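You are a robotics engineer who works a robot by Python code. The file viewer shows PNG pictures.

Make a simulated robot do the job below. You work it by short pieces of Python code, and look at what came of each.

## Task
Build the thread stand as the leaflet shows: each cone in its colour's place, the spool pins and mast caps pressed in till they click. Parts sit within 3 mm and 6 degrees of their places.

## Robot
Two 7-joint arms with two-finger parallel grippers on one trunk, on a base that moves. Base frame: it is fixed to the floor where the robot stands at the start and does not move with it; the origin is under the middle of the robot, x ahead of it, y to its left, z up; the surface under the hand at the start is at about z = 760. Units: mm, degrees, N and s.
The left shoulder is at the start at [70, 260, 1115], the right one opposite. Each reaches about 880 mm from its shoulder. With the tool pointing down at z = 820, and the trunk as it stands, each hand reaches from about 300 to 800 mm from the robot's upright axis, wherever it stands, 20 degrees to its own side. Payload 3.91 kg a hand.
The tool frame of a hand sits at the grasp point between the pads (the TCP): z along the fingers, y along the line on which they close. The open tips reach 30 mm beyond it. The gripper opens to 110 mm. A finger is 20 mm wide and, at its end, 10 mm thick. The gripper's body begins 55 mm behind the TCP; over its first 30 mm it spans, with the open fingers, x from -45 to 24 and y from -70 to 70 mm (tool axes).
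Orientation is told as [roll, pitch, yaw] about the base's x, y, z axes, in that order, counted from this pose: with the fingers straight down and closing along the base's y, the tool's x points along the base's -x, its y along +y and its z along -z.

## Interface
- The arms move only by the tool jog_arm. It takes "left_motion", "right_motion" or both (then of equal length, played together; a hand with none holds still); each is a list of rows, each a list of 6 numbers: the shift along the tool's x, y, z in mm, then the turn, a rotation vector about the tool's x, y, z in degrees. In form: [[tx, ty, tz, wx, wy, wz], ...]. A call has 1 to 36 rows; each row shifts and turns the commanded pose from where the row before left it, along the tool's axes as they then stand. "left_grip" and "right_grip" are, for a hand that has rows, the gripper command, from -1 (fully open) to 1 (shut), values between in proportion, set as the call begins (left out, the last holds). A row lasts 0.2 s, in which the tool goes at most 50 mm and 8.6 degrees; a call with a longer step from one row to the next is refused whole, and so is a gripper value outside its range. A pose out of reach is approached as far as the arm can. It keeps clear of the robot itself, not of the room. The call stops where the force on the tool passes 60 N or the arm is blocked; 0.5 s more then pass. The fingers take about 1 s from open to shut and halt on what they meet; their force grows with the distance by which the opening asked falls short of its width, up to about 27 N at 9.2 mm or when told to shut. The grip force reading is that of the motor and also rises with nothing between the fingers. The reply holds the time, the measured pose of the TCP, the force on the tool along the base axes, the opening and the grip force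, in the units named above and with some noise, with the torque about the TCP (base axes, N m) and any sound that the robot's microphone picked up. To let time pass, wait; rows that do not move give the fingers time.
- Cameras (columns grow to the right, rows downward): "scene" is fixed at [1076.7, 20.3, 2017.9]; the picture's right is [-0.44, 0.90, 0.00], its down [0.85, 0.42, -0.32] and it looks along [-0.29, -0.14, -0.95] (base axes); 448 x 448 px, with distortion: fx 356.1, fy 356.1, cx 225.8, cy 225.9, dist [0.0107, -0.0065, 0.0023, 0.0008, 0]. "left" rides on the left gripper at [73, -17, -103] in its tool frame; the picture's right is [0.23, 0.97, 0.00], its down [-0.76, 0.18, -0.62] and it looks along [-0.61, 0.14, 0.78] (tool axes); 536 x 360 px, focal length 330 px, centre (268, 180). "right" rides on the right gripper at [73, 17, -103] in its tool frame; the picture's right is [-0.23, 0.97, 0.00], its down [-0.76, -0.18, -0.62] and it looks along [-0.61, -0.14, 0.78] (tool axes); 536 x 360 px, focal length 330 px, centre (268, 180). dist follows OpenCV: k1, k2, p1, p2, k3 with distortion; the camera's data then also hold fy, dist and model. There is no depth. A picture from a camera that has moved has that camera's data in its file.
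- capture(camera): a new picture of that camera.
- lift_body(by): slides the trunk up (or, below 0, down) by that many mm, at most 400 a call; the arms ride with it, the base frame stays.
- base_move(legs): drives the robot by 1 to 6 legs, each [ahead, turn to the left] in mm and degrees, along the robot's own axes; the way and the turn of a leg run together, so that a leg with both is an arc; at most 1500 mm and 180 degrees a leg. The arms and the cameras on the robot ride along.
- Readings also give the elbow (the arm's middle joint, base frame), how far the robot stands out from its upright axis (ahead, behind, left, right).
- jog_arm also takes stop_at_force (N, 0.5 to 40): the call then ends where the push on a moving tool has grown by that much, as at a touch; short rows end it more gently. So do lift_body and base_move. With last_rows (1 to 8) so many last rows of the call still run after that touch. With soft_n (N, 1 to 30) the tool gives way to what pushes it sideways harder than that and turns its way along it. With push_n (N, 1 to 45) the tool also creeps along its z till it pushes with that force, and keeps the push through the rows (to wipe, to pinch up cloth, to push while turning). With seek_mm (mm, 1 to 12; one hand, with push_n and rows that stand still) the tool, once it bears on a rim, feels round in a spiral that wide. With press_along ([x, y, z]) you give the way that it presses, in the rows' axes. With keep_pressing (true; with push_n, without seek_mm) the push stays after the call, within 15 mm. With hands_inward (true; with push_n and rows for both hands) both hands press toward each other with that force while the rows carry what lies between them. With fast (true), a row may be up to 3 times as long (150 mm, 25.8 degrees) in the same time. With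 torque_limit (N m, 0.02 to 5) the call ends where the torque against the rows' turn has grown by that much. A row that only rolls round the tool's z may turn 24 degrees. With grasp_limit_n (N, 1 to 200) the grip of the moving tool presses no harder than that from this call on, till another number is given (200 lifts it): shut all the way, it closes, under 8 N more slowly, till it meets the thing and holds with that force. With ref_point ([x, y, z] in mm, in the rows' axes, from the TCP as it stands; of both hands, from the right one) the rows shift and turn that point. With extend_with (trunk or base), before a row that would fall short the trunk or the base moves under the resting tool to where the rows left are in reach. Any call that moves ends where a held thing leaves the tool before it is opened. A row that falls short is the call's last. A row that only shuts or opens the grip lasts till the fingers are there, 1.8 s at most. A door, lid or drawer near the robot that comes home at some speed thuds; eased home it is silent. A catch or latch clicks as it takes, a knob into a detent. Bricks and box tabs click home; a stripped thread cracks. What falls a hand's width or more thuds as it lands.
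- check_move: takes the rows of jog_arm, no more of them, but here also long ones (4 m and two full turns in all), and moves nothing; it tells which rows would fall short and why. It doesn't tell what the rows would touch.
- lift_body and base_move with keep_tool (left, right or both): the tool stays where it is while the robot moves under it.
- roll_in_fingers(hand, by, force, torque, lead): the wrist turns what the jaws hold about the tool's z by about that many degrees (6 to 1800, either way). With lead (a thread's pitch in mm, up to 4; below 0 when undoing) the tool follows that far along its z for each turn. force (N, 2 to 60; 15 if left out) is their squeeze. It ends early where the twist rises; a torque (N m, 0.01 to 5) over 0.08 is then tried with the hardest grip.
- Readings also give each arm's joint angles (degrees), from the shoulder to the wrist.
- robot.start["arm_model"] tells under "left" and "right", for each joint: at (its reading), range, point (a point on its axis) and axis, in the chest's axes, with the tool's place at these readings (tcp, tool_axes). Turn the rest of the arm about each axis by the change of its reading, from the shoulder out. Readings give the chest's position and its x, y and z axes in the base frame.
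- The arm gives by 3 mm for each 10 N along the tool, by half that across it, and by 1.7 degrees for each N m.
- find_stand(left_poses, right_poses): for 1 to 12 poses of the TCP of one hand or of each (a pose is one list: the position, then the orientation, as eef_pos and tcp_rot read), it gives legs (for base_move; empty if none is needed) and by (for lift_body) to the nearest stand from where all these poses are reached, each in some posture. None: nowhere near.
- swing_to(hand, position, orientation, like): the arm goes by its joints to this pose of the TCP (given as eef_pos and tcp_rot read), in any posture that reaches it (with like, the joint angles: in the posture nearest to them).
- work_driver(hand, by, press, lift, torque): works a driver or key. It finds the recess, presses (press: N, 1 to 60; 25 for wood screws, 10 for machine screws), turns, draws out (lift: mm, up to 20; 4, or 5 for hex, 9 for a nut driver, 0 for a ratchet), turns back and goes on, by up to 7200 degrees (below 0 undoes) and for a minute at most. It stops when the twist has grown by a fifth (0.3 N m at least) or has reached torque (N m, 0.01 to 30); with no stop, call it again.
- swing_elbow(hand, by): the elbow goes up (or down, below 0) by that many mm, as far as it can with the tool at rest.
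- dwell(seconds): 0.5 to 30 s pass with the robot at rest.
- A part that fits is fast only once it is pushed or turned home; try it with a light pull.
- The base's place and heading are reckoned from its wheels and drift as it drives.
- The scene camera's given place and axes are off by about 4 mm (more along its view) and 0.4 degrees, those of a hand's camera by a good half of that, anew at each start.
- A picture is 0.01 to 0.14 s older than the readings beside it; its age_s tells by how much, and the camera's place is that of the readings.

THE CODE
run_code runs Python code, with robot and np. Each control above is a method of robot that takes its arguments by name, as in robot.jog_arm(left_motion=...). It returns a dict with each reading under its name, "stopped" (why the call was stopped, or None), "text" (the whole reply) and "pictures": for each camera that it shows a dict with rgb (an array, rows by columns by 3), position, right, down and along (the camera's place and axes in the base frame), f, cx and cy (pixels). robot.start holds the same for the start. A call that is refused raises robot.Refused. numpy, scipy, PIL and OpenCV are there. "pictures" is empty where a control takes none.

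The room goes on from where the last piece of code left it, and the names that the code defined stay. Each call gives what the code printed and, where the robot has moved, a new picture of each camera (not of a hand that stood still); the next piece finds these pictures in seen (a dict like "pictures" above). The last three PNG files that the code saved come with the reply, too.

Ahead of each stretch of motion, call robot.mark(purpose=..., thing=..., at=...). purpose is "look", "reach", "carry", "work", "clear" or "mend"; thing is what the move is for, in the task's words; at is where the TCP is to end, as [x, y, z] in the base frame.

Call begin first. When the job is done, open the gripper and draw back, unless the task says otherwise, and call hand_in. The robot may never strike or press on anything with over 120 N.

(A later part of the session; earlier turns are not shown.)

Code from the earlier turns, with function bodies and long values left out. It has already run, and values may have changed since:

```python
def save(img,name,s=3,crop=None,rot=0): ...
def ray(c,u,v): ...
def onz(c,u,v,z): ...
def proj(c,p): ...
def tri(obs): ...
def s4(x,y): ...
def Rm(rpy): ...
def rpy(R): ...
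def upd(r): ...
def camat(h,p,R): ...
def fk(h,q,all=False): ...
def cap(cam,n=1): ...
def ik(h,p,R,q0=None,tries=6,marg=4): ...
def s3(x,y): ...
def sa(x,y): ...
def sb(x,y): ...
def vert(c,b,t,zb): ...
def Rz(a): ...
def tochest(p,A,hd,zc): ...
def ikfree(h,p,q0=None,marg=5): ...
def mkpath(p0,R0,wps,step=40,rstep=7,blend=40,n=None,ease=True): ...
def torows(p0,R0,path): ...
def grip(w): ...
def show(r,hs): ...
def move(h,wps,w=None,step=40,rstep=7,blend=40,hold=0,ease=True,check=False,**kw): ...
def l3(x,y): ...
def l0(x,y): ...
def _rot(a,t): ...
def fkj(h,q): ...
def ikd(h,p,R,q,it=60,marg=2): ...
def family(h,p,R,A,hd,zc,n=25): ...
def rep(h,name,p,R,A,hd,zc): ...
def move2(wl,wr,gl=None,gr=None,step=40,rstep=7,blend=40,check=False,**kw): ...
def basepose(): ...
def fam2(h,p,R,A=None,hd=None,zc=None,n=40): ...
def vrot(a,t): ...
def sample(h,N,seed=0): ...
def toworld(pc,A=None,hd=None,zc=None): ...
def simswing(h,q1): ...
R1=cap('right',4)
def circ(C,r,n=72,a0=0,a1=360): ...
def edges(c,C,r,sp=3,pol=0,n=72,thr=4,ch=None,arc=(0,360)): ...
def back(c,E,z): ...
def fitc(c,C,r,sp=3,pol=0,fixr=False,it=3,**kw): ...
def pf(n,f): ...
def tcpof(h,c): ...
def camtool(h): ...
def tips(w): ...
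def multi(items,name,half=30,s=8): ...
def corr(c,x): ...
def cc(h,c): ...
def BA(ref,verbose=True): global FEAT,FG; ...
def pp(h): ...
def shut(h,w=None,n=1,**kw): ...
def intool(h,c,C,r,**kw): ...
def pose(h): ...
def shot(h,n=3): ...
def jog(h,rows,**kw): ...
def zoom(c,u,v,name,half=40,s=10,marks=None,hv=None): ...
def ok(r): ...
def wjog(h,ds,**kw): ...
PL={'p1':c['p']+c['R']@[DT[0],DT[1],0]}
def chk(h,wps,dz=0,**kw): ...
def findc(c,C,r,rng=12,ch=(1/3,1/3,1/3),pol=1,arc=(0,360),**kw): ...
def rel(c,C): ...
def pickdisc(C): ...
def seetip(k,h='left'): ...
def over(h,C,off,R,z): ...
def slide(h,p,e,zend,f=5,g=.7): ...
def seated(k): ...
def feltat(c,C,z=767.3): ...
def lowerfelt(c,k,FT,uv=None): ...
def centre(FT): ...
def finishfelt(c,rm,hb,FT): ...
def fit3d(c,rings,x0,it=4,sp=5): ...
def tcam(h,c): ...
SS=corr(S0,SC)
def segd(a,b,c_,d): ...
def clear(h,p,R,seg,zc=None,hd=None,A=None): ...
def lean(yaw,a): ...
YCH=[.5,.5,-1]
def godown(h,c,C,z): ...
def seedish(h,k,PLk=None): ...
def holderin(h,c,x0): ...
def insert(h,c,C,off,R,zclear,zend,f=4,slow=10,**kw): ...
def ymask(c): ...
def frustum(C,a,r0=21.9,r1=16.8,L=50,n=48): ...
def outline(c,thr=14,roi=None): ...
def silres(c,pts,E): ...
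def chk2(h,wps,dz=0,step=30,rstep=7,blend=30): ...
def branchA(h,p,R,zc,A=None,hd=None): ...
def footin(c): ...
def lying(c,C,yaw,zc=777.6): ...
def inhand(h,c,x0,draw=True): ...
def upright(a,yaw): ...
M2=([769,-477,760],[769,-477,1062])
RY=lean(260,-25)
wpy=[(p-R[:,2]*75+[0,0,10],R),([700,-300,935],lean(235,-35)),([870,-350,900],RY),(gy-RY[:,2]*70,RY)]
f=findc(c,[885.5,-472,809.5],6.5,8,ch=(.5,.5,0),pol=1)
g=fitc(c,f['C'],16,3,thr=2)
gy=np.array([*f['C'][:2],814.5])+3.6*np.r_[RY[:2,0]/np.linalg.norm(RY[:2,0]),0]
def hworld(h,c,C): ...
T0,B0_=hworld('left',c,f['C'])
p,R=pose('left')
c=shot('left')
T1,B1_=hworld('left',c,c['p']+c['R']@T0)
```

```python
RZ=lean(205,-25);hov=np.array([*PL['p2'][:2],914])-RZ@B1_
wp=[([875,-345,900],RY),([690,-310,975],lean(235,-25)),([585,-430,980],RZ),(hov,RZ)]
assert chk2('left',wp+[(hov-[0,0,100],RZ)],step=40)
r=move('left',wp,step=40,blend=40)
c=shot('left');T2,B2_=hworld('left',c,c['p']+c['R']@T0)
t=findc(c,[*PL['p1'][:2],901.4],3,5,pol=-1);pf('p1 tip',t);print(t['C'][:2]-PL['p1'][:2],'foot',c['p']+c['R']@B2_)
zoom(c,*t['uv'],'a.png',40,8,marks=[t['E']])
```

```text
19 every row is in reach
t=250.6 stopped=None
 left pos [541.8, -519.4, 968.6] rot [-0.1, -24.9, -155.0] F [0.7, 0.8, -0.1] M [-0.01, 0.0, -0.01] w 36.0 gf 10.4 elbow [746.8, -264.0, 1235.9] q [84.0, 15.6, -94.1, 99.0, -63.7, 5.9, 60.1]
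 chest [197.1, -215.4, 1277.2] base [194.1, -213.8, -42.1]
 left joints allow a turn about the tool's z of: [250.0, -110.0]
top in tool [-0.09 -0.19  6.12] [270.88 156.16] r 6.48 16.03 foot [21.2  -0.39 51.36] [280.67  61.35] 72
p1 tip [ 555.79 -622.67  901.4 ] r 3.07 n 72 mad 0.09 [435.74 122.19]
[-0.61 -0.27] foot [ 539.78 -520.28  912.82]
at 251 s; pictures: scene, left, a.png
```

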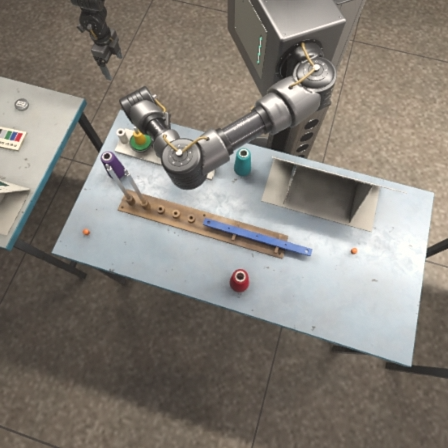

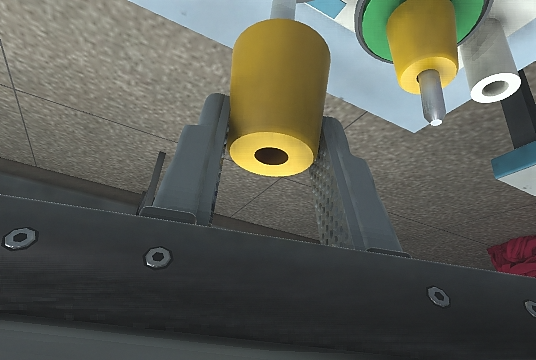

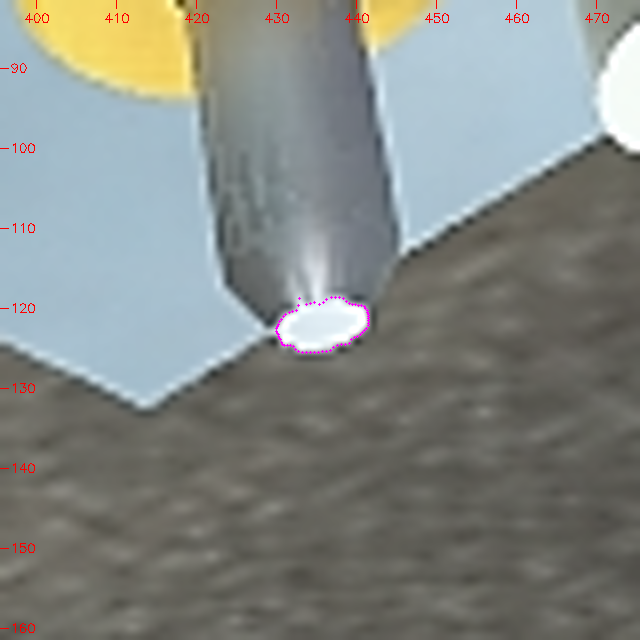

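```python
L17=c
r=insert('left',c,PL['p2']+[-.1,.1,0],B2_,c['R'],963,863,slow=12)
c=shot('left');print('foot',c['p']+c['R']@B2_)
for z in (832,836,840):
    f=fitc(L17,onz(L17,494,87,z),8.3,3,pol=1);pf('sockR',f)
```

```text
t=256.0 stopped=stopped in row 24 (left hand): the force on the tool changed by as much as was asked; the commanded pose now lies on the row's line, as far along as the tool got
 left pos [540.9, -518.9, 871.0] rot [-0.1, -24.8, -155.0] F [-0.9, 1.0, -0.1] M [-0.01, 0.0, 0.01] w 36.0 gf 10.4 elbow [731.3, -261.2, 1170.3] q [74.5, 14.2, -98.8, 90.4, -58.0, 0.6, 50.0]
 chest [196.7, -215.9, 1277.1] base [194.1, -213.8, -42.1]
 left joints allow a turn about the tool's z of: [240.0, -130.0]
 stopped in row 24 (left hand): the force on the tool changed by as much as was asked; the commanded pose now lies on the row's line, as far along as the tool got
foot [ 539.09 -518.8   815.21]
sockR [ 566.94 -703.44  832.  ] r 8.66 n 72 mad 0.09 [494.49  88.27]
sockR [ 568.22 -698.49  836.  ] r 8.48 n 72 mad 0.08 [494.49  88.27]
sockR [ 569.5  -693.54  840.  ] r 8.30 n 72 mad 0.08 [494.49  88.27]
at 256 s; pictures: scene, left
```

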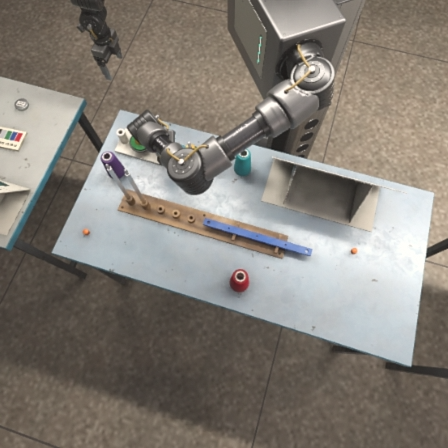

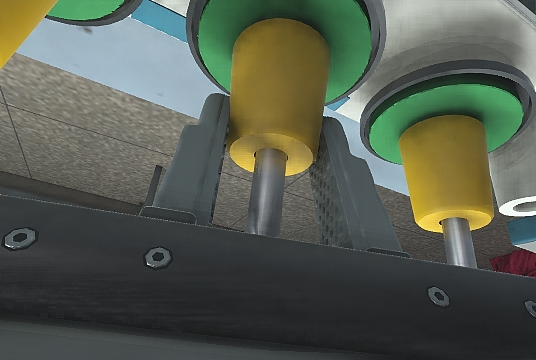

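```python
robot.mark(purpose='clear',thing='cone holder',at=[575,-500,960])
r=shut('left',66)
for yw_ in range(60,360,30):
    print(yw_,[(la,round(branchA('left',(461,-226,865),lean(yw_,la),1277)[0]),round(branchA('left',(461,-226,900),lean(yw_,la),1277)[0])) for la in (-35,-25,25,35)])
print('purple');
for yw_,la in [(170,25),(150,25),(135,25),(150,30)]:
    print(yw_,la,[round(branchA('right',p_,lean(yw_,la),1277)[0]) for p_ in [(692,-662,865),(692,-662,1000),(556,-622,1020),(556,-622,915)]])
k=cc('right',R1);zoom(k,355,190,'a.png',45,8)
S3=cap('scene',6);zoom(S3,243,165,'b.png',25,16)
```

```text
t=256.8 stopped=None
 left pos [541.2, -517.2, 871.6] rot [-0.1, -24.8, -155.0] F [0.1, -0.6, -0.3] M [-0.03, 0.01, -0.03] w 65.8 gf 0.1 elbow [735.0, -260.4, 1169.0] q [74.4, 14.3, -98.8, 90.6, -58.0, 0.5, 50.1]
 chest [197.6, -214.9, 1276.4] base [194.1, -213.8, -42.1]
 left joints allow a turn about the tool's z of: [240.0, -130.0]
60 [(-35, 6, 6), (-25, 9, 4), (25, -99, -99), (35, 0, -99)]
90 [(-35, 11, 11), (-25, 12, 7), (25, -99, -99), (35, -99, -99)]
120 [(-35, 16, 14), (-25, 12, 7), (25, -99, -99), (35, -99, -99)]
150 [(-35, 16, 11), (-25, 10, 5), (25, -99, -99), (35, -99, -99)]
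180 [(-35, 11, 6), (-25, 6, 1), (25, -99, -99), (35, -99, -99)]
210 [(-35, 5, 0), (-25, 2, -99), (25, -99, -99), (35, -99, -99)]
240 [(-35, 0, -99), (-25, -99, -99), (25, 9, 4), (35, 6, 6)]
270 [(-35, -99, -99), (-25, -99, -99), (25, -99, -99), (35, 5, 1)]
300 [(-35, -99, -99), (-25, -99, -99), (25, 0, 4), (35, -99, -99)]
330 [(-35, -99, -99), (-25, -99, -99), (25, 10, 5), (35, 9, 11)]
purple
170 25 [23, 26, 28, 31]
150 25 [19, 21, 18, 24]
135 25 [14, 16, 16, 16]
150 30 [22, 23, 19, 25]
at 257 s; pictures: scene, left, a.png, b.png
```

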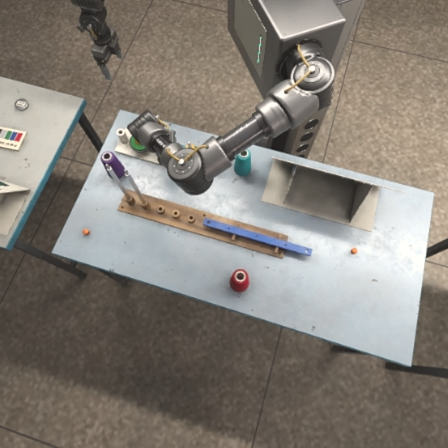

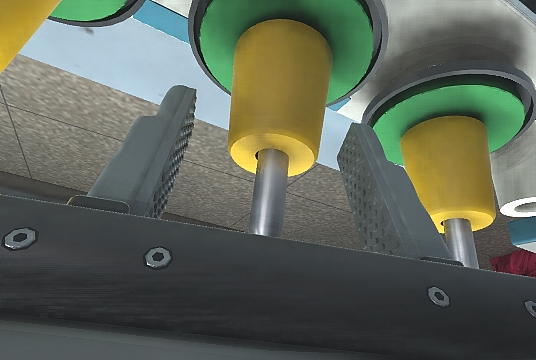

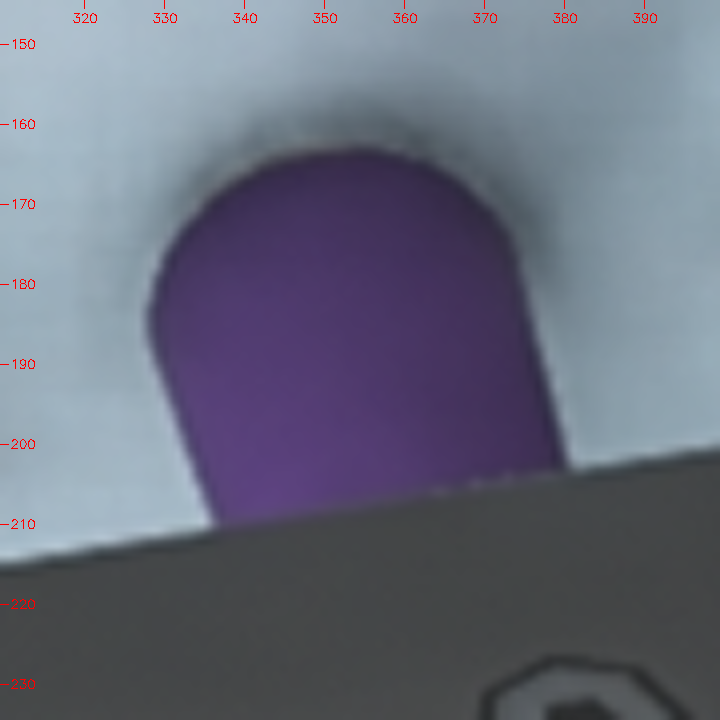

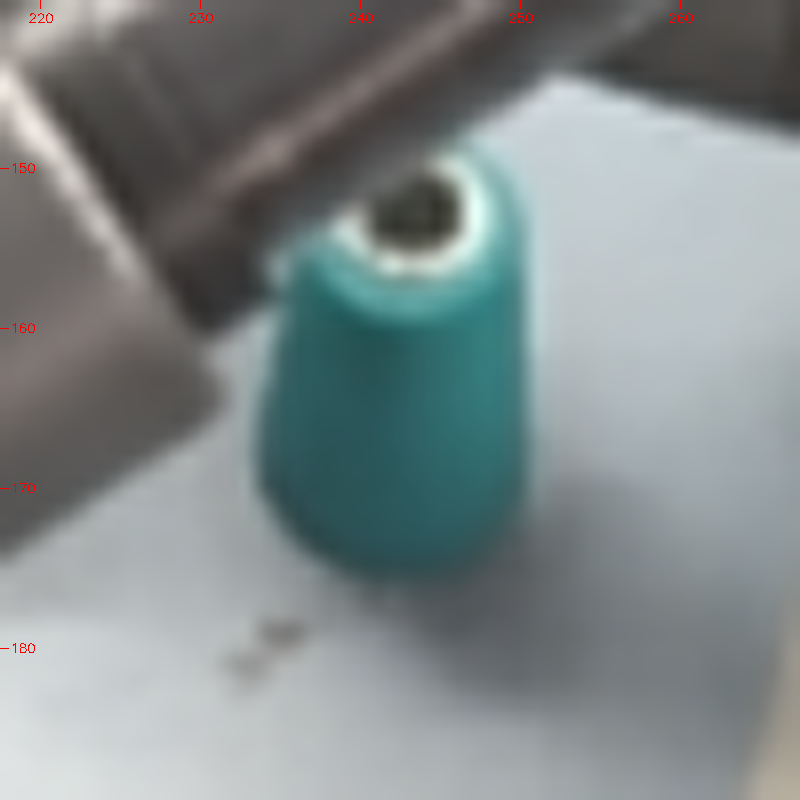

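```python
RT=lean(130,-35);RPu=lean(170,25)
def cornergrip(C,R,zc):
    """TCP that puts the pads' lowest corner on the axis of C at height zc"""
    k=min([R@[10,0,30],R@[-10,0,30]],key=lambda v:v[2]);return np.array([C[0],C[1],zc])-k
gt=cornergrip([461,-226],RT,835);gp=cornergrip([692,-662],RPu,835);print(gt,gp)
p,R=pose('left')
wl=[(p-R[:,2]*100,R),([570,-340,975],lean(165,-32)),(gt-RT[:,2]*85,RT)]
wr=[([560,-730,985],lean(150,20)),(gp-RPu[:,2]*85,RPu)]
r=move2(wl+[(gt,RT)],wr+[(gp,RPu)],check=True,blend=25);assert ok(r)
robot.mark(purpose='reach',thing='purple cone',at=gp.round().tolist())
r=move2(wl,wr,gl=88,gr=88,blend=25)
c=shot('right');R10=c;cl=shot('left');L18=cl
for nm,k,C in [('purple',c,[692,-662,878]),('teal',cl,[461,-226,878])]:
    f=findc(k,C,12,10,pol=1);pf(nm+' bore',f);g=fitc(k,f['C'],17,4,pol=-1);pf('core',g);zoom(k,*f['uv'],nm+'.png',80,6,marks=[f['E'],g['E']])
```

```text
[ 466.8  -232.91  865.31] [ 688.44 -661.37  866.42]
17 every row is in reach
t=260.2 stopped=None
 left pos [497.6, -270.6, 932.8] rot [0.1, -35.2, 129.9] F [0.5, 0.5, 0.5] M [-0.01, -0.06, -0.01] w 87.8 gf 0.0 elbow [763.6, -238.7, 1237.8] q [86.2, 20.1, -111.9, 125.8, -69.2, 18.7, 5.9]
 right pos [655.2, -656.0, 943.6] rot [0.0, 24.9, 170.0] F [-0.5, -0.4, 0.3] M [0.02, -0.01, 0.01] w 88.0 gf 0.1 elbow [353.1, -713.1, 1296.9] q [96.1, 5.0, -121.8, 80.3, -42.4, -6.7, -44.6]
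 chest [196.5, -217.1, 1274.2] base [194.1, -213.8, -42.1]
 left joints allow a turn about the tool's z of: [180.0, -160.0]
 right joints allow a turn about the tool's z of: [250.0, -140.0]
purple bore [ 698.75 -655.83  878.  ] r 12.93 n 72 mad 0.02 [251.69  61.79]
core [ 698.67 -655.88  878.  ] r 17.52 n 72 mad 0.04 [251.83  61.89]
teal bore [ 452.67 -213.82  878.  ] r 11.79 n 44 mad 0.59 [257.72 117.79]
core [ 453.34 -211.02  878.  ] r 18.27 n 72 mad 0.13 [253.7  118.27]
at 260 s; pictures: scene, right, left, purple.png, teal.png
```

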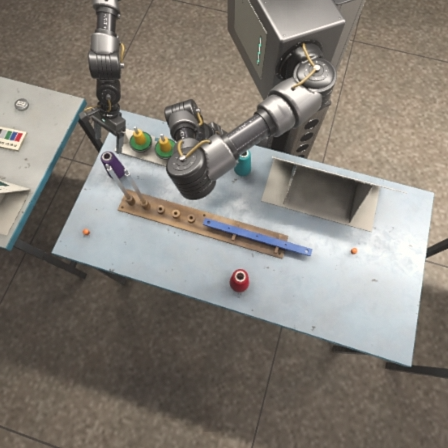

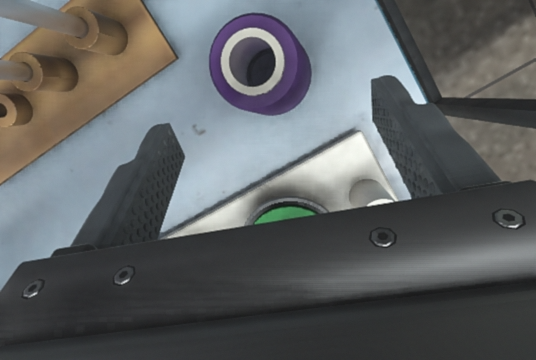

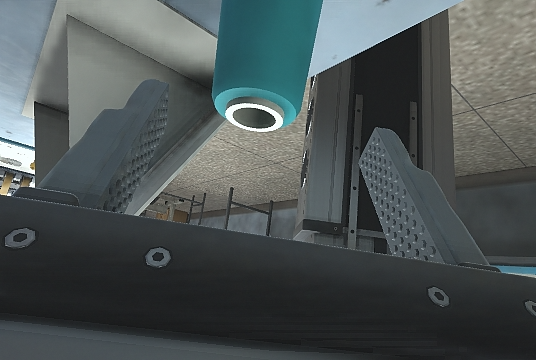

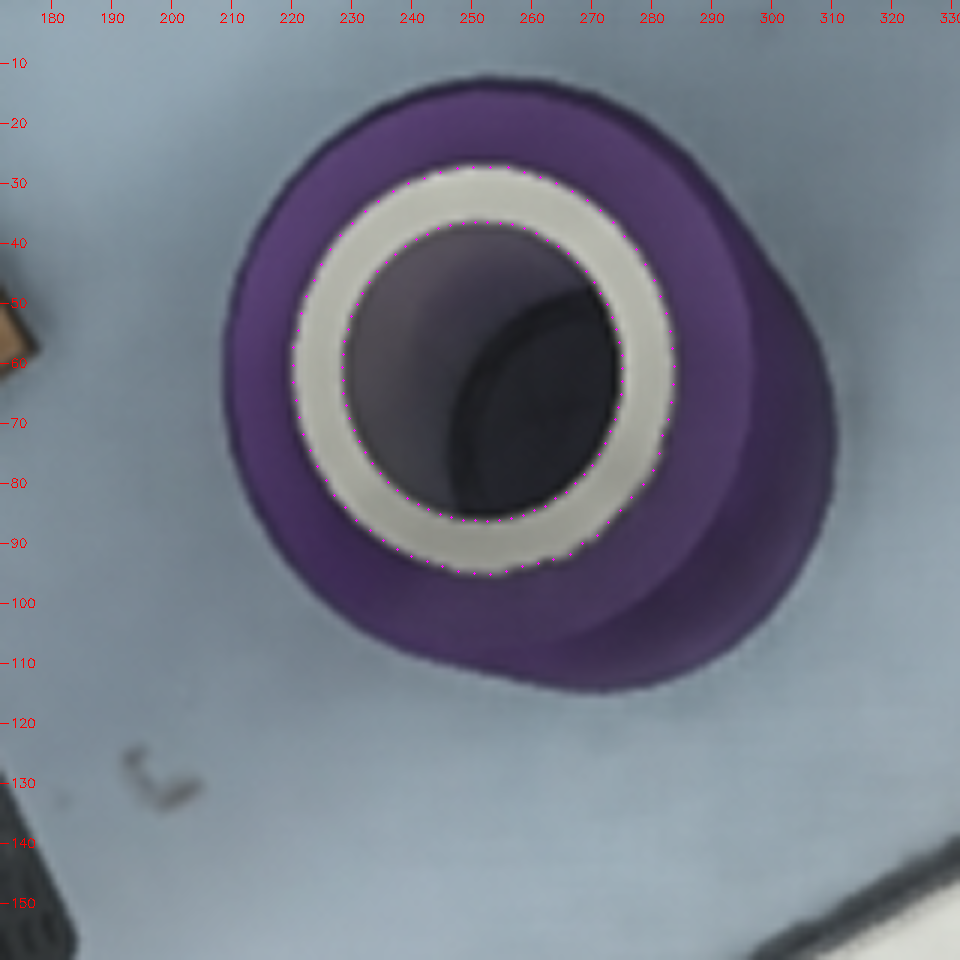

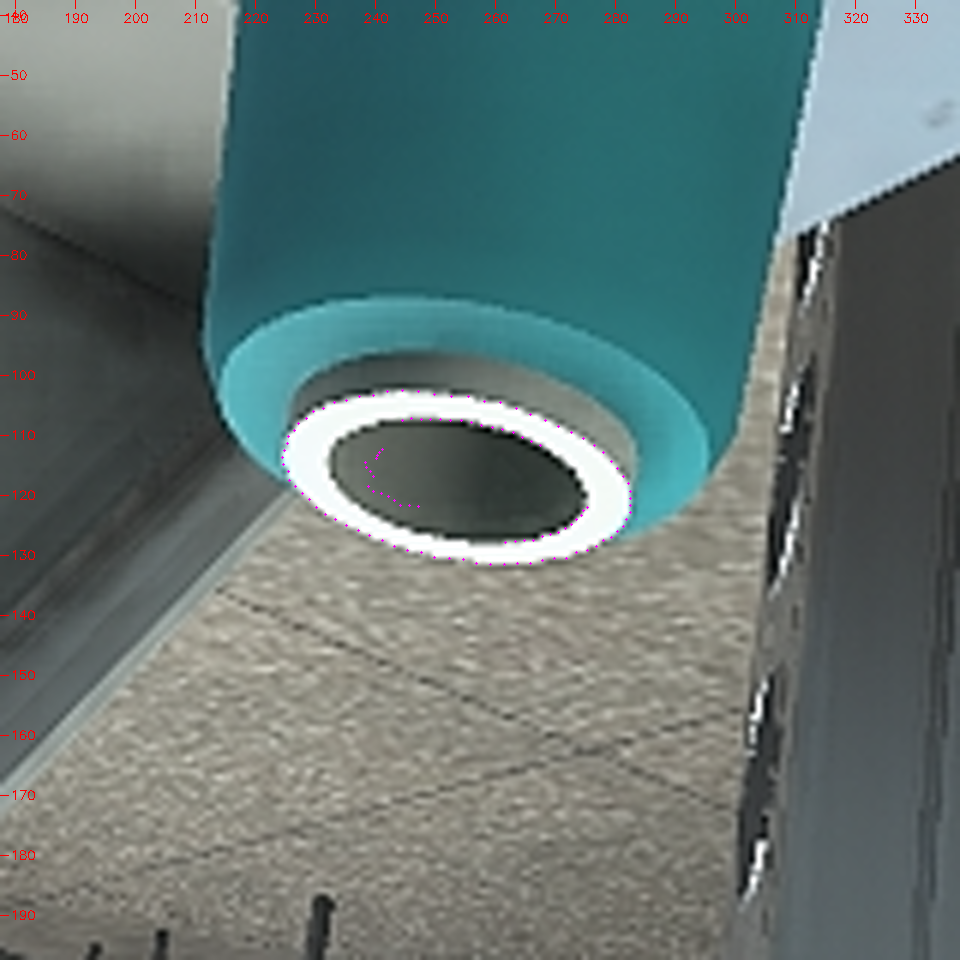

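```python
print(tri([(SS,*sa(256,288)),(c,251.8,61.9)]),tri([(SS,*sa(1349,265)),(cl,253.7,118.3)]))
for z in (882,884.5,887):
    a=fitc(c,onz(c,251.8,61.9,z),17,3,pol=-1);b=fitc(cl,onz(cl,253.7,118.3,z),17,3,pol=-1);print(z,a['C'],'%.2f'%a['r'],b['C'],'%.2f'%b['r'],onz(SS,*sa(256,288),z),onz(SS,*sa(1349,265),z))
a=fitc(c,onz(c,251.8,61.9,884.5),17,3,pol=-1)
for z in (765,770):
    b=fitc(c,[*a['C'][:2],z],33,6,arc=(200,320),thr=2);pf('foot',b)
b2=fitc(c,[*a['C'][:2],880],24,3,thr=2,arc=(200,320));pf('thread top',b2)
zoom(c,260,65,'a.png',70,7,marks=[b['E'],b2['E']])
```

```text
(array([ 696.59, -656.54,  888.86]), [np.float64(0.7), np.float64(0.7)]) (array([ 465.69, -223.76,  887.03]), [np.float64(0.0), np.float64(0.0)])
882 [ 698.1  -656.27  882.  ] 17.15 [ 458.79 -216.67  882.  ] 17.51 [ 693.76 -660.26  882.  ] [ 463.02 -224.82  882.  ]
884.5 [ 697.75 -656.51  884.5 ] 16.92 [ 462.2 -220.2  884.5] 17.03 [ 694.6  -658.76  884.5 ] [ 464.37 -224.28  884.5 ]
887 [ 697.39 -656.75  887.  ] 16.69 [ 465.61 -223.73  887.  ] 16.55 [ 695.44 -657.26  887.  ] [ 465.72 -223.74  887.  ]
foot [ 699.41 -655.58  765.  ] r 36.27 n 68 mad 0.11 [269.37  74.11]
foot [ 698.95 -655.9   770.  ] r 35.66 n 69 mad 0.13 [269.39  74.11]
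thread top [ 697.83 -656.47  880.  ] r 23.90 n 72 mad 0.03 [252.89  62.61]
at 260 s; pictures: a.png
```

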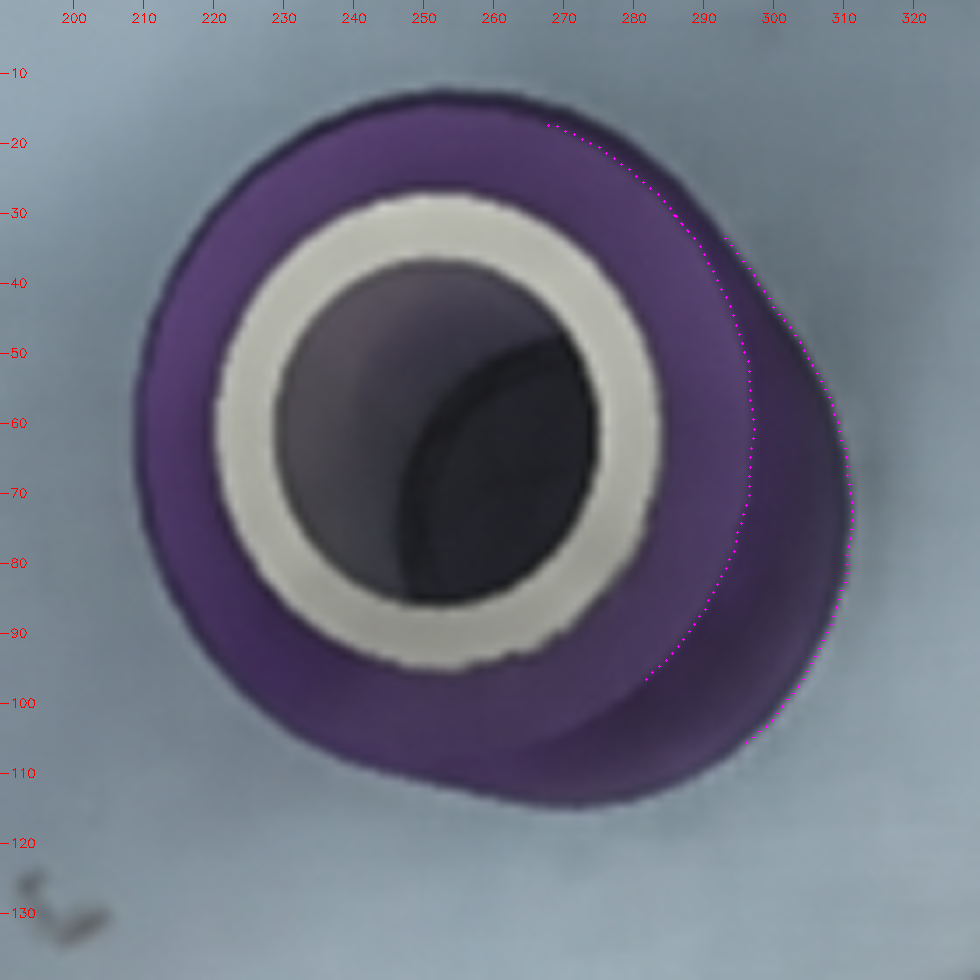

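```python
ZT=886.
def conetop(c,C,rng=6):
    f=findc(c,C,16.75,rng,pol=-1);print('top',f['C'],'r %.2f'%f['r'],f['uv'],'n',f['n'],'in tool',rel(c,f['C']));return f
gt=cornergrip([464.3,-222.4],RT,840);gp=cornergrip([697.5,-656.6],RPu,840)
r=move2([(gt-RT[:,2]*30,RT),(gt,RT)],[(gp-RPu[:,2]*30,RPu),(gp,RPu)],step=25,blend=10)
c=shot('right');f=conetop(c,[697.5,-656.6,ZT]);print('corner',c['p']+c['R']@[-10,0,30])
cl=shot('left');fl=conetop(cl,[464.3,-222.4,ZT]);print('corner',cl['p']+cl['R']@[10,0,30])
assert abs(rel(c,f['C'])[1])<4
r=shut('right',grasp_limit_n=20);c=shot('right');f=conetop(c,f['C']);CT=rel(c,f['C'])
robot.mark(purpose='carry',thing='purple cone',at=[553,-622,922])
r=move('right',[(c['p']+[0,0,16],c['R'])],step=10,hold=1);c2=shot('right');f=conetop(c2,c2['p']+c2['R']@CT)
```

```text
t=261.7 stopped=None
 left pos [469.2, -227.6, 869.7] rot [0.2, -35.2, 129.9] F [0.2, 0.8, -0.2] M [0.0, 0.02, -0.03] w 87.8 gf 0.1 elbow [752.8, -225.9, 1172.3] q [75.5, 20.1, -117.0, 125.6, -67.6, 5.6, 5.0]
 right pos [692.8, -657.7, 871.0] rot [0.0, 24.9, 169.9] F [-0.1, 0.2, 0.0] M [0.01, -0.02, 0.0] w 88.0 gf 0.2 elbow [382.0, -677.1, 1227.1] q [84.6, -2.1, -122.4, 59.5, -38.7, -3.6, -54.4]
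 chest [196.3, -215.4, 1278.8] base [194.1, -213.8, -42.1]
 left joints allow a turn about the tool's z of: [170.0, -160.0]
 right joints allow a turn about the tool's z of: [350.0, -130.0]
top [ 696.82 -655.67  886.  ] r 16.74 [258.08 157.76] n 72 in tool [  9.53  -2.15 -11.9 ]
corner [ 696.41 -657.72  839.77]
top [ 458.97 -217.34  886.  ] r 17.86 [261.5  216.24] n 72 in tool [-22.03   1.05  -4.54]
corner [ 463.74 -221.57  839.31]
t=264.0 stopped=None
 right pos [692.8, -657.3, 871.1] rot [-0.1, 25.0, 169.9] F [-0.1, 0.6, 1.3] M [0.0, 0.0, 0.01] w 57.0 gf 16.1 elbow [379.4, -676.6, 1223.6] q [84.6, -2.0, -122.3, 59.7, -38.7, -3.7, -54.3]
 chest [196.5, -215.3, 1278.5] base [194.1, -213.8, -42.1]
 right joints allow a turn about the tool's z of: [350.0, -130.0]
top [ 695.76 -657.67  886.  ] r 16.84 [265.77 157.97] n 72 in tool [  8.94   0.38 -12.02]
t=265.0 stopped=None
 right pos [693.3, -656.0, 887.5] rot [-0.1, 25.0, 169.9] F [0.1, 0.5, -2.0] M [0.01, 0.05, -0.01] w 57.0 gf 16.8 elbow [376.6, -678.3, 1239.3] q [86.4, -1.5, -121.4, 61.8, -40.1, -3.8, -53.4]
 chest [196.8, -215.5, 1278.5] base [194.1, -213.8, -42.1]
 right joints allow a turn about the tool's z of: [350.0, -140.0]
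top [ 696.2  -656.68  902.15] r 16.83 [265.77 157.94] n 72 in tool [  8.95   0.38 -12.02]
at 265 s; pictures: scene, right, left
```

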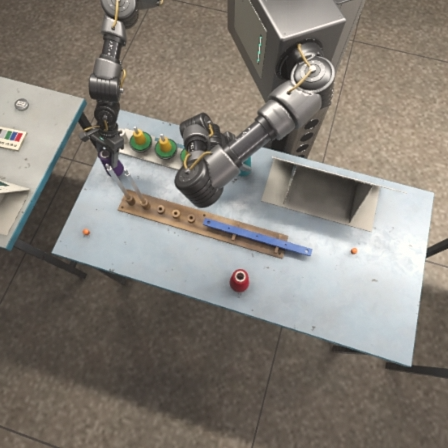

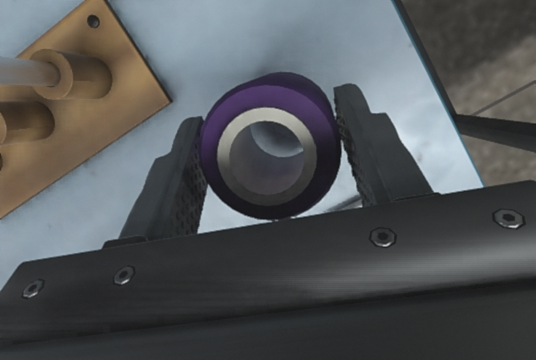

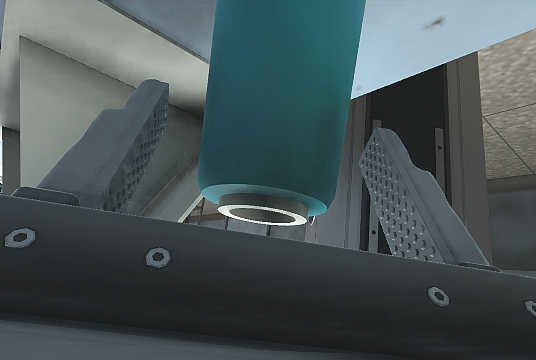

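```python
CB=CT+c2['R'].T@[0,0,-126.5]
fb=fitc(c2,f['C']-[0,0,108],34.6,4,thr=2,arc=(-60,40),fixr=True);pf('foot',fb);print('foot - top',fb['C']-f['C'])
hov=np.array([556,-621.8,913])-RPu@CB
wp=[(c2['p']+[-10,3,95],RPu),(hov+[60,-15,0],RPu),(hov,RPu)]
assert chk2('right',wp+[(hov-[0,0,105],RPu)])
r=move('right',wp,step=32,blend=30)
c=shot('right');R11=c;f=conetop(c,c['p']+c['R']@CT)
zoom(c,268,130,'a.png',130,4,marks=[proj(c,circ([556,-621.8,901.4],3,12)),proj(c,circ([539,-518.8,901.4],3,12))])
```

```text
foot [ 697.26 -656.08  794.15] r 34.60 n 59 mad 0.10 [281.21 127.07]
foot - top [   1.05    0.6  -108.  ]
13 every row is in reach
t=267.2 stopped=None
 right pos [552.3, -621.1, 1024.6] rot [-0.1, 25.0, 169.9] F [-0.7, 0.2, -2.3] M [0.0, 0.02, -0.02] w 57.0 gf 16.0 elbow [289.7, -757.5, 1358.8] q [105.0, 16.6, -113.0, 111.8, -55.5, -15.3, -29.2]
 chest [197.5, -215.0, 1272.1] base [194.1, -213.8, -42.1]
 right joints allow a turn about the tool's z of: [200.0, -150.0]
top [ 554.57 -621.96 1039.32] r 16.84 [265.73 157.96] n 72 in tool [  8.95   0.36 -12.02]
at 267 s; pictures: scene, right, a.png
```

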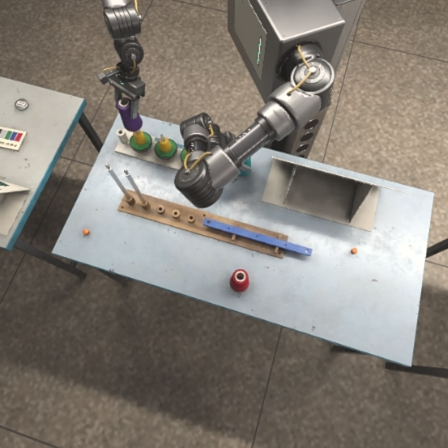

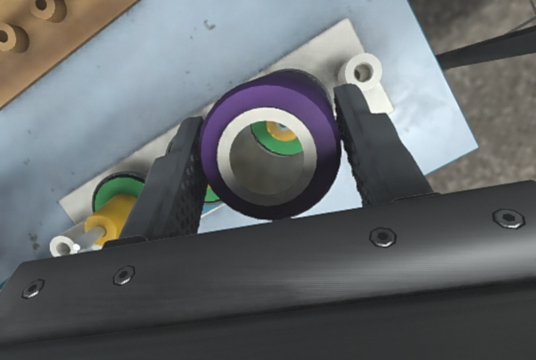

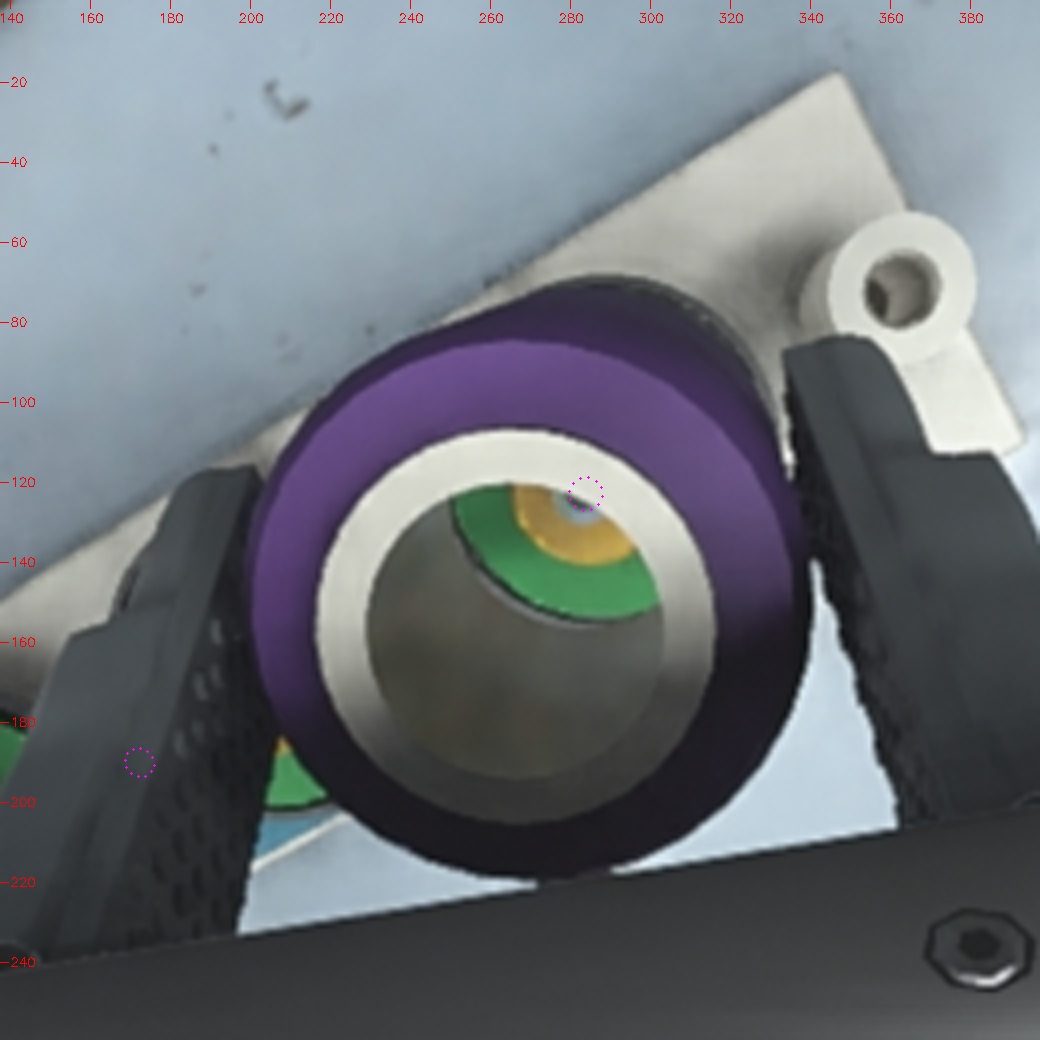

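```python
sR=findc(c,[568,-698,836],8.4,5,pol=1);pf('sockR',sR)
ht=fitc(c,[556,-621.8,865.3],17.5,4,ch=[1,0,0],pol=-1,arc=(120,220),fixr=True);pf('holder',ht)
pn=fitc(c,[556,-621.8,895.4],6,3,ch=[0,0,1],pol=-1,arc=(120,220),fixr=True);pf('pin',pn)
CBt=CB+c['R'].T@[1.0,.6,0]
tgt=np.r_[(pn['C'][:2]+[556,-621.8])/2,0];print(tgt,c['p']+c['R']@CBt)
r=insert('right',c,tgt,CBt,RPu,1015,912,f=5,slow=14)
c=shot('right');f=conetop(c,c['p']+c['R']@CT);print('bottom',c['p']+c['R']@CBt)
```

```text
sockR [ 568.4 -698.2  836. ] r 8.21 n 72 mad 0.12 [363.09  71.95]
holder [ 555.99 -620.8   865.3 ] r 17.50 n 58 mad 0.03 [284.87 120.05]
pin [ 555.89 -621.19  895.4 ] r 6.00 n 66 mad 0.04 [283.56 122.69]
[ 555.95 -621.49    0.  ] [ 555.62 -621.38  912.82]
t=272.8 stopped=stopped in row 25 (right hand): the force on the tool changed by as much as was asked; the commanded pose now lies on the row's line, as far along as the tool got
 right pos [553.7, -622.0, 923.2] rot [0.3, 25.3, 170.1] F [0.2, 0.7, -0.8] M [-0.08, -0.02, 0.0] w 57.0 gf 15.9 elbow [304.7, -758.9, 1278.5] q [92.9, 15.0, -118.0, 105.2, -48.1, -25.2, -37.2]
 chest [195.9, -215.4, 1273.4] base [194.1, -213.8, -42.1]
 right joints allow a turn about the tool's z of: [220.0, -140.0]
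 stopped in row 25 (right hand): the force on the tool changed by as much as was asked; the commanded pose now lies on the row's line, as far along as the tool got
top [ 556.43 -622.47  937.66] r 16.84 [265.7  156.96] n 72 in tool [  9.25   0.42 -11.88]
bottom [ 557.68 -622.57  811.16]
at 273 s; pictures: scene, right
```

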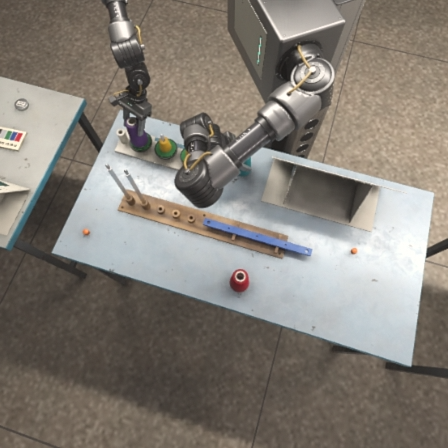

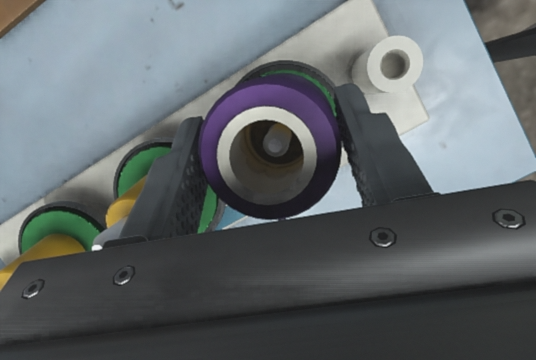

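```python
robot.mark(purpose='clear',thing='purple cone',at=[460,-740,1060])
r=shut('right',80);c=shot('right');f=conetop(c,c['p']+c['R']@CT)
t=findc(c,[556,-621.8,901.4],3,4,pol=-1);pf('pin tip',t);print('top - pin',f['C'][:2]-t['C'][:2]);zoom(c,270,150,'a.png',60,7,marks=[t['E'],f['E']])
p,R=c['p'],c['R']
r=move('right',[(p-R[:,2]*85,R),([460,-740,1060],lean(150,10))],blend=20)
robot.mark(purpose='reach',thing='teal cone',at=gt.round().tolist())
r=shut('left',grasp_limit_n=20)
def conefit(c,C):
    x,m,Es=fit3d(c,[(16.75,0,(1/3,1/3,1/3),-1,(0,360)),(12.35,0,(1/3,1/3,1/3),1,(0,360))],[*C,0,0],sp=4);print('ring',x,m);return x
cl=shot('left');E0=cl['rgb'].copy();x=conefit(cl,[464.5,-223,886])
robot.mark(purpose='carry',thing='teal cone',at=[545,-516,922])
r=move('left',[(cl['p']+[2,-2,16],cl['R'])],step=10,hold=1);c2=shot('left');x2=conefit(c2,x[:3]+c2['p']-cl['p']);print(rel(cl,x[:3]),rel(c2,x2[:3]))
zoom(c2,262,190,'b.png',90,5)
```

```text
t=273.5 stopped=None
 right pos [553.9, -622.1, 923.0] rot [-0.1, 25.0, 169.9] F [-0.4, 0.5, -0.4] M [-0.01, -0.01, 0.03] w 80.3 gf 0.0 elbow [303.9, -762.6, 1278.4] q [92.8, 15.2, -117.9, 105.0, -48.0, -24.6, -37.4]
 chest [196.0, -215.5, 1273.4] base [194.1, -213.8, -42.1]
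 right joints allow a turn about the tool's z of: [220.0, -140.0]
top [ 556.74 -622.37  938.04] r 16.83 [265.09 157.83] n 72 in tool [  9.03   0.16 -11.98]
pin tip [ 555.62 -622.48  901.4 ] r 3.06 n 72 mad 0.03 [274.86 145.35]
top - pin [1.11 0.11]
t=275.3 stopped=None
 right pos [459.5, -740.6, 1060.0] rot [0.0, 10.3, 150.1] F [0.0, -1.2, -1.1] M [-0.03, 0.02, 0.0] w 80.3 gf 0.1 elbow [203.4, -794.7, 1392.8] q [112.7, 29.8, -116.5, 107.7, -65.6, 5.0, -25.3]
 chest [196.8, -216.8, 1270.8] base [194.1, -213.8, -42.1]
 right joints allow a turn about the tool's z of: [200.0, -150.0]
t=277.3 stopped=None
 left pos [469.7, -228.0, 869.9] rot [0.1, -35.2, 130.0] F [-0.3, -0.6, -0.8] M [-0.01, -0.01, 0.04] w 58.2 gf 16.3 elbow [757.0, -226.8, 1170.3] q [76.2, 20.2, -116.5, 126.5, -67.8, 6.2, 5.9]
 chest [197.1, -216.5, 1270.8] base [194.1, -213.8, -42.1]
 left joints allow a turn about the tool's z of: [170.0, -160.0]
ring [ 465.1  -222.8   887.63   -0.03   -0.1 ] 0.16263925806661295
t=278.2 stopped=None
 left pos [471.5, -231.3, 886.1] rot [0.1, -35.1, 130.0] F [-1.0, -0.1, -2.2] M [0.0, -0.02, 0.0] w 58.2 gf 16.3 elbow [755.8, -225.7, 1183.4] q [78.2, 20.4, -115.2, 128.7, -68.2, 7.9, 7.9]
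 chest [197.1, -216.6, 1270.8] base [194.1, -213.8, -42.1]
 left joints allow a turn about the tool's z of: [180.0, -160.0]
ring [ 466.74 -224.75  903.59   -0.07   -0.12] 0.16406374841839622
[-16.72  -0.01 -10.07] [-16.81   0.    -9.98]
at 278 s; pictures: scene, right, left, a.png, b.png
```

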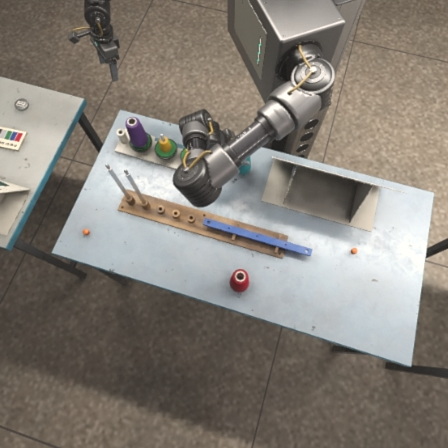

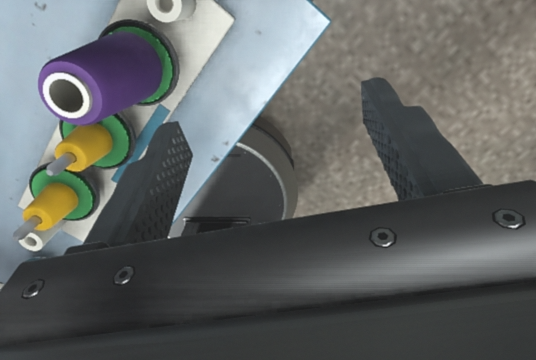

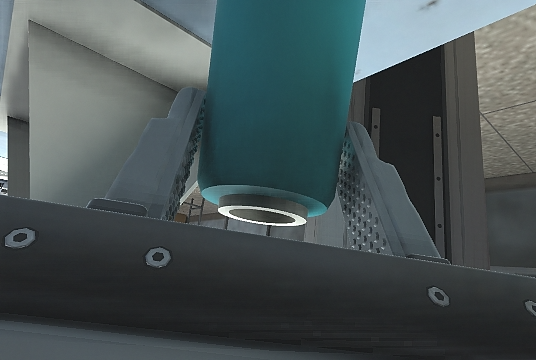

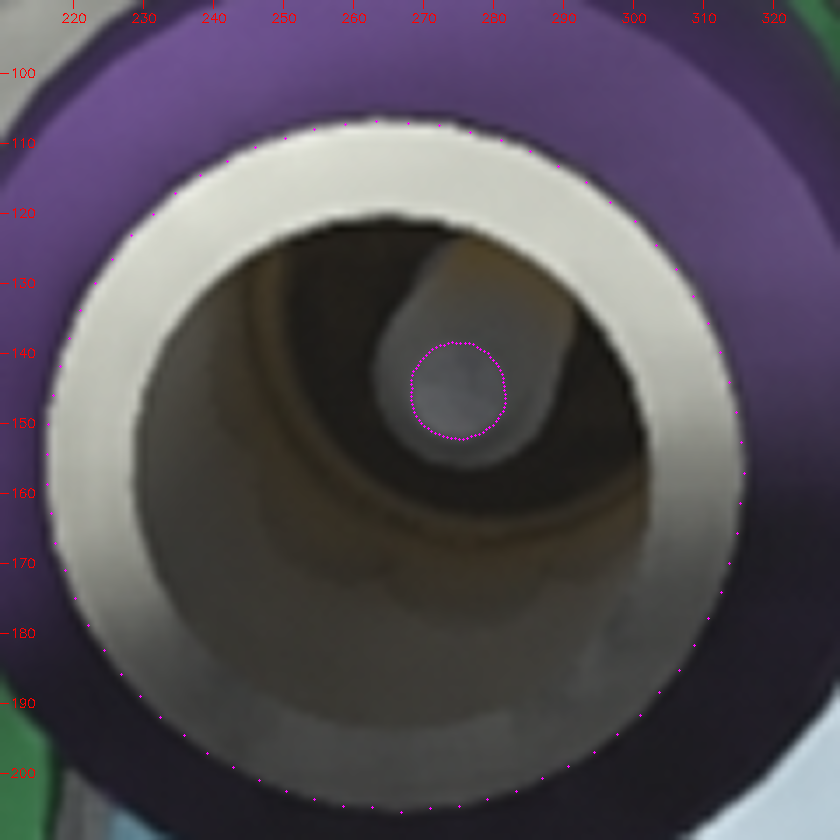

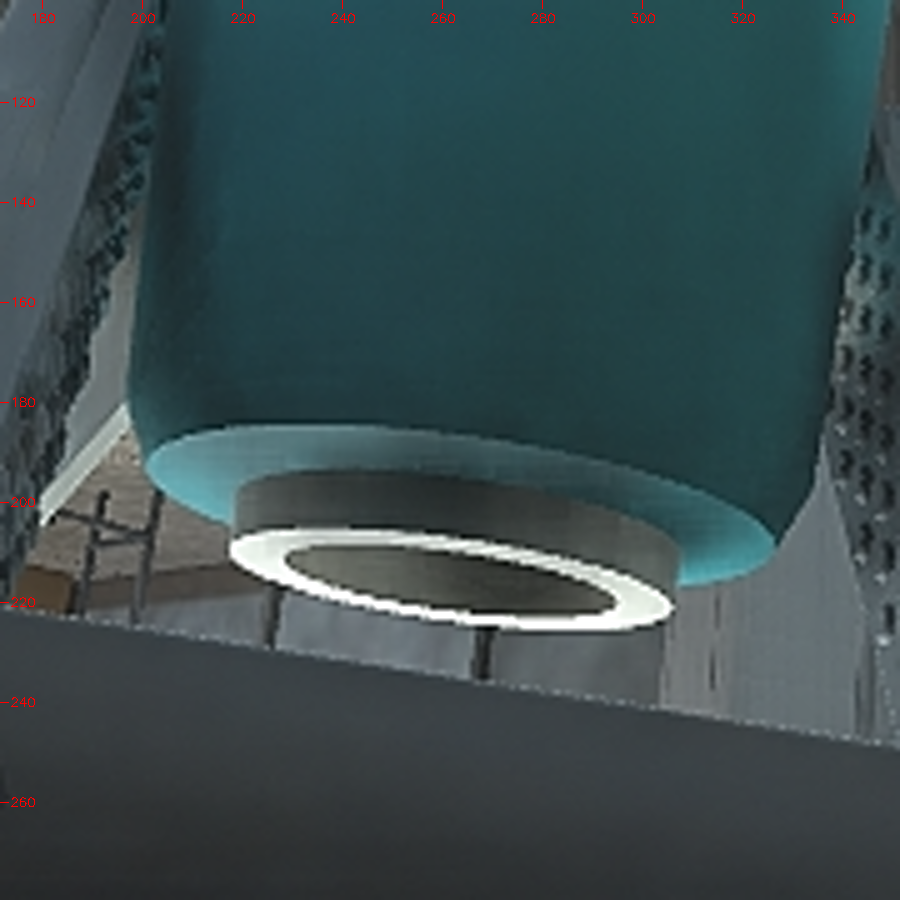

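```python
CT=rel(c2,x2[:3]);RZ=lean(208,-35);CB=CT+RT.T@[0,0,-128]
hov=np.array([*PL['p2'][:2],913])-RZ@CB
wp=[([530,-255,930],lean(140,-35)),([585,-360,1020],lean(180,-35)),(hov+[12,50,3],RZ),(hov,RZ)]
assert chk2('left',wp+[(hov-[0,0,105],RZ)],step=35)
r=move('left',wp,step=35,blend=30)
c=shot('left');L19=c;x=conefit(c,c['p']+c['R']@CT);print(rel(c,x[:3]),'bottom',c['p']+c['R']@CB)
```

```text
18 every row is in reach
t=281.7 stopped=None
 left pos [545.7, -514.8, 1025.4] rot [-0.1, -35.0, -152.0] F [-0.5, -0.4, -0.8] M [0.0, -0.02, 0.01] w 58.2 gf 15.9 elbow [770.8, -222.9, 1262.1] q [88.6, 22.7, -93.6, 104.6, -55.0, 13.8, 65.0]
 chest [197.2, -215.8, 1272.3] base [194.1, -213.8, -42.1]
 left joints allow a turn about the tool's z of: [250.0, -110.0]
ring [ 539.29 -518.37 1042.56    0.2    -0.05] 0.21296324314348514
[-16.56   0.02 -10.17] bottom [ 538.97 -518.48  914.55]
at 282 s; pictures: scene, left
```

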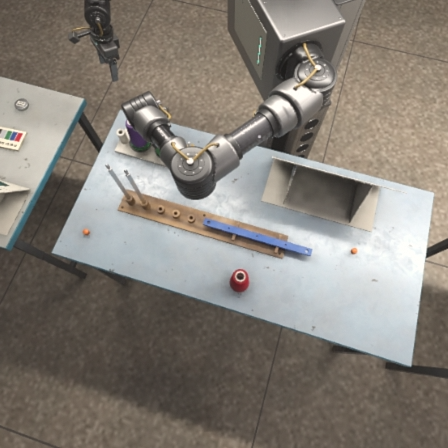

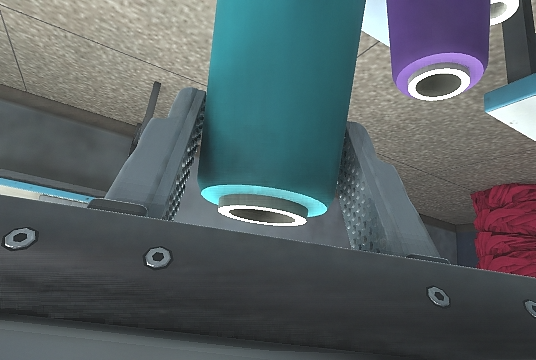

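```python
xp=conefit(c,[557,-622,938]);print('purple top vs',xp[:2]-PL['p1'][:2])
r=insert('left',c,PL['p2']+[0,.3,0],CB,RZ,1016,911,f=5,slow=14)
c=shot('left');x=conefit(c,c['p']+c['R']@CT);xp=conefit(c,[557,-622,938]);print('bottom',c['p']+c['R']@CB,'teal - purple',x[:3]-xp[:3])
```

```text
ring [ 555.98 -623.72  938.88    0.03   -0.23] 0.10924799689333131
purple top vs [-0.42 -1.32]
t=286.9 stopped=stopped in row 23 (left hand): the force on the tool changed by as much as was asked; the commanded pose now lies on the row's line, as far along as the tool got
 left pos [546.7, -515.1, 921.4] rot [-0.1, -35.1, -151.9] F [-0.7, 0.4, -0.8] M [-0.01, -0.01, -0.03] w 58.0 gf 16.2 elbow [761.9, -227.7, 1198.1] q [78.9, 21.1, -99.3, 97.3, -49.4, 8.5, 54.8]
 chest [197.1, -216.3, 1273.1] base [194.1, -213.8, -42.1]
 left joints allow a turn about the tool's z of: [240.0, -130.0]
 stopped in row 23 (left hand): the force on the tool changed by as much as was asked; the commanded pose now lies on the row's line, as far along as the tool got
ring [ 540.46 -518.36  939.04    0.24   -0.18] 0.2167420409966887
ring [ 620.26 -479.62  945.62  -51.84  -58.08] 0.11506473575006737
bottom [ 539.82 -518.72  810.97] teal - purple [-79.8  -38.75  -6.58]
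at 287 s; pictures: scene, left
```

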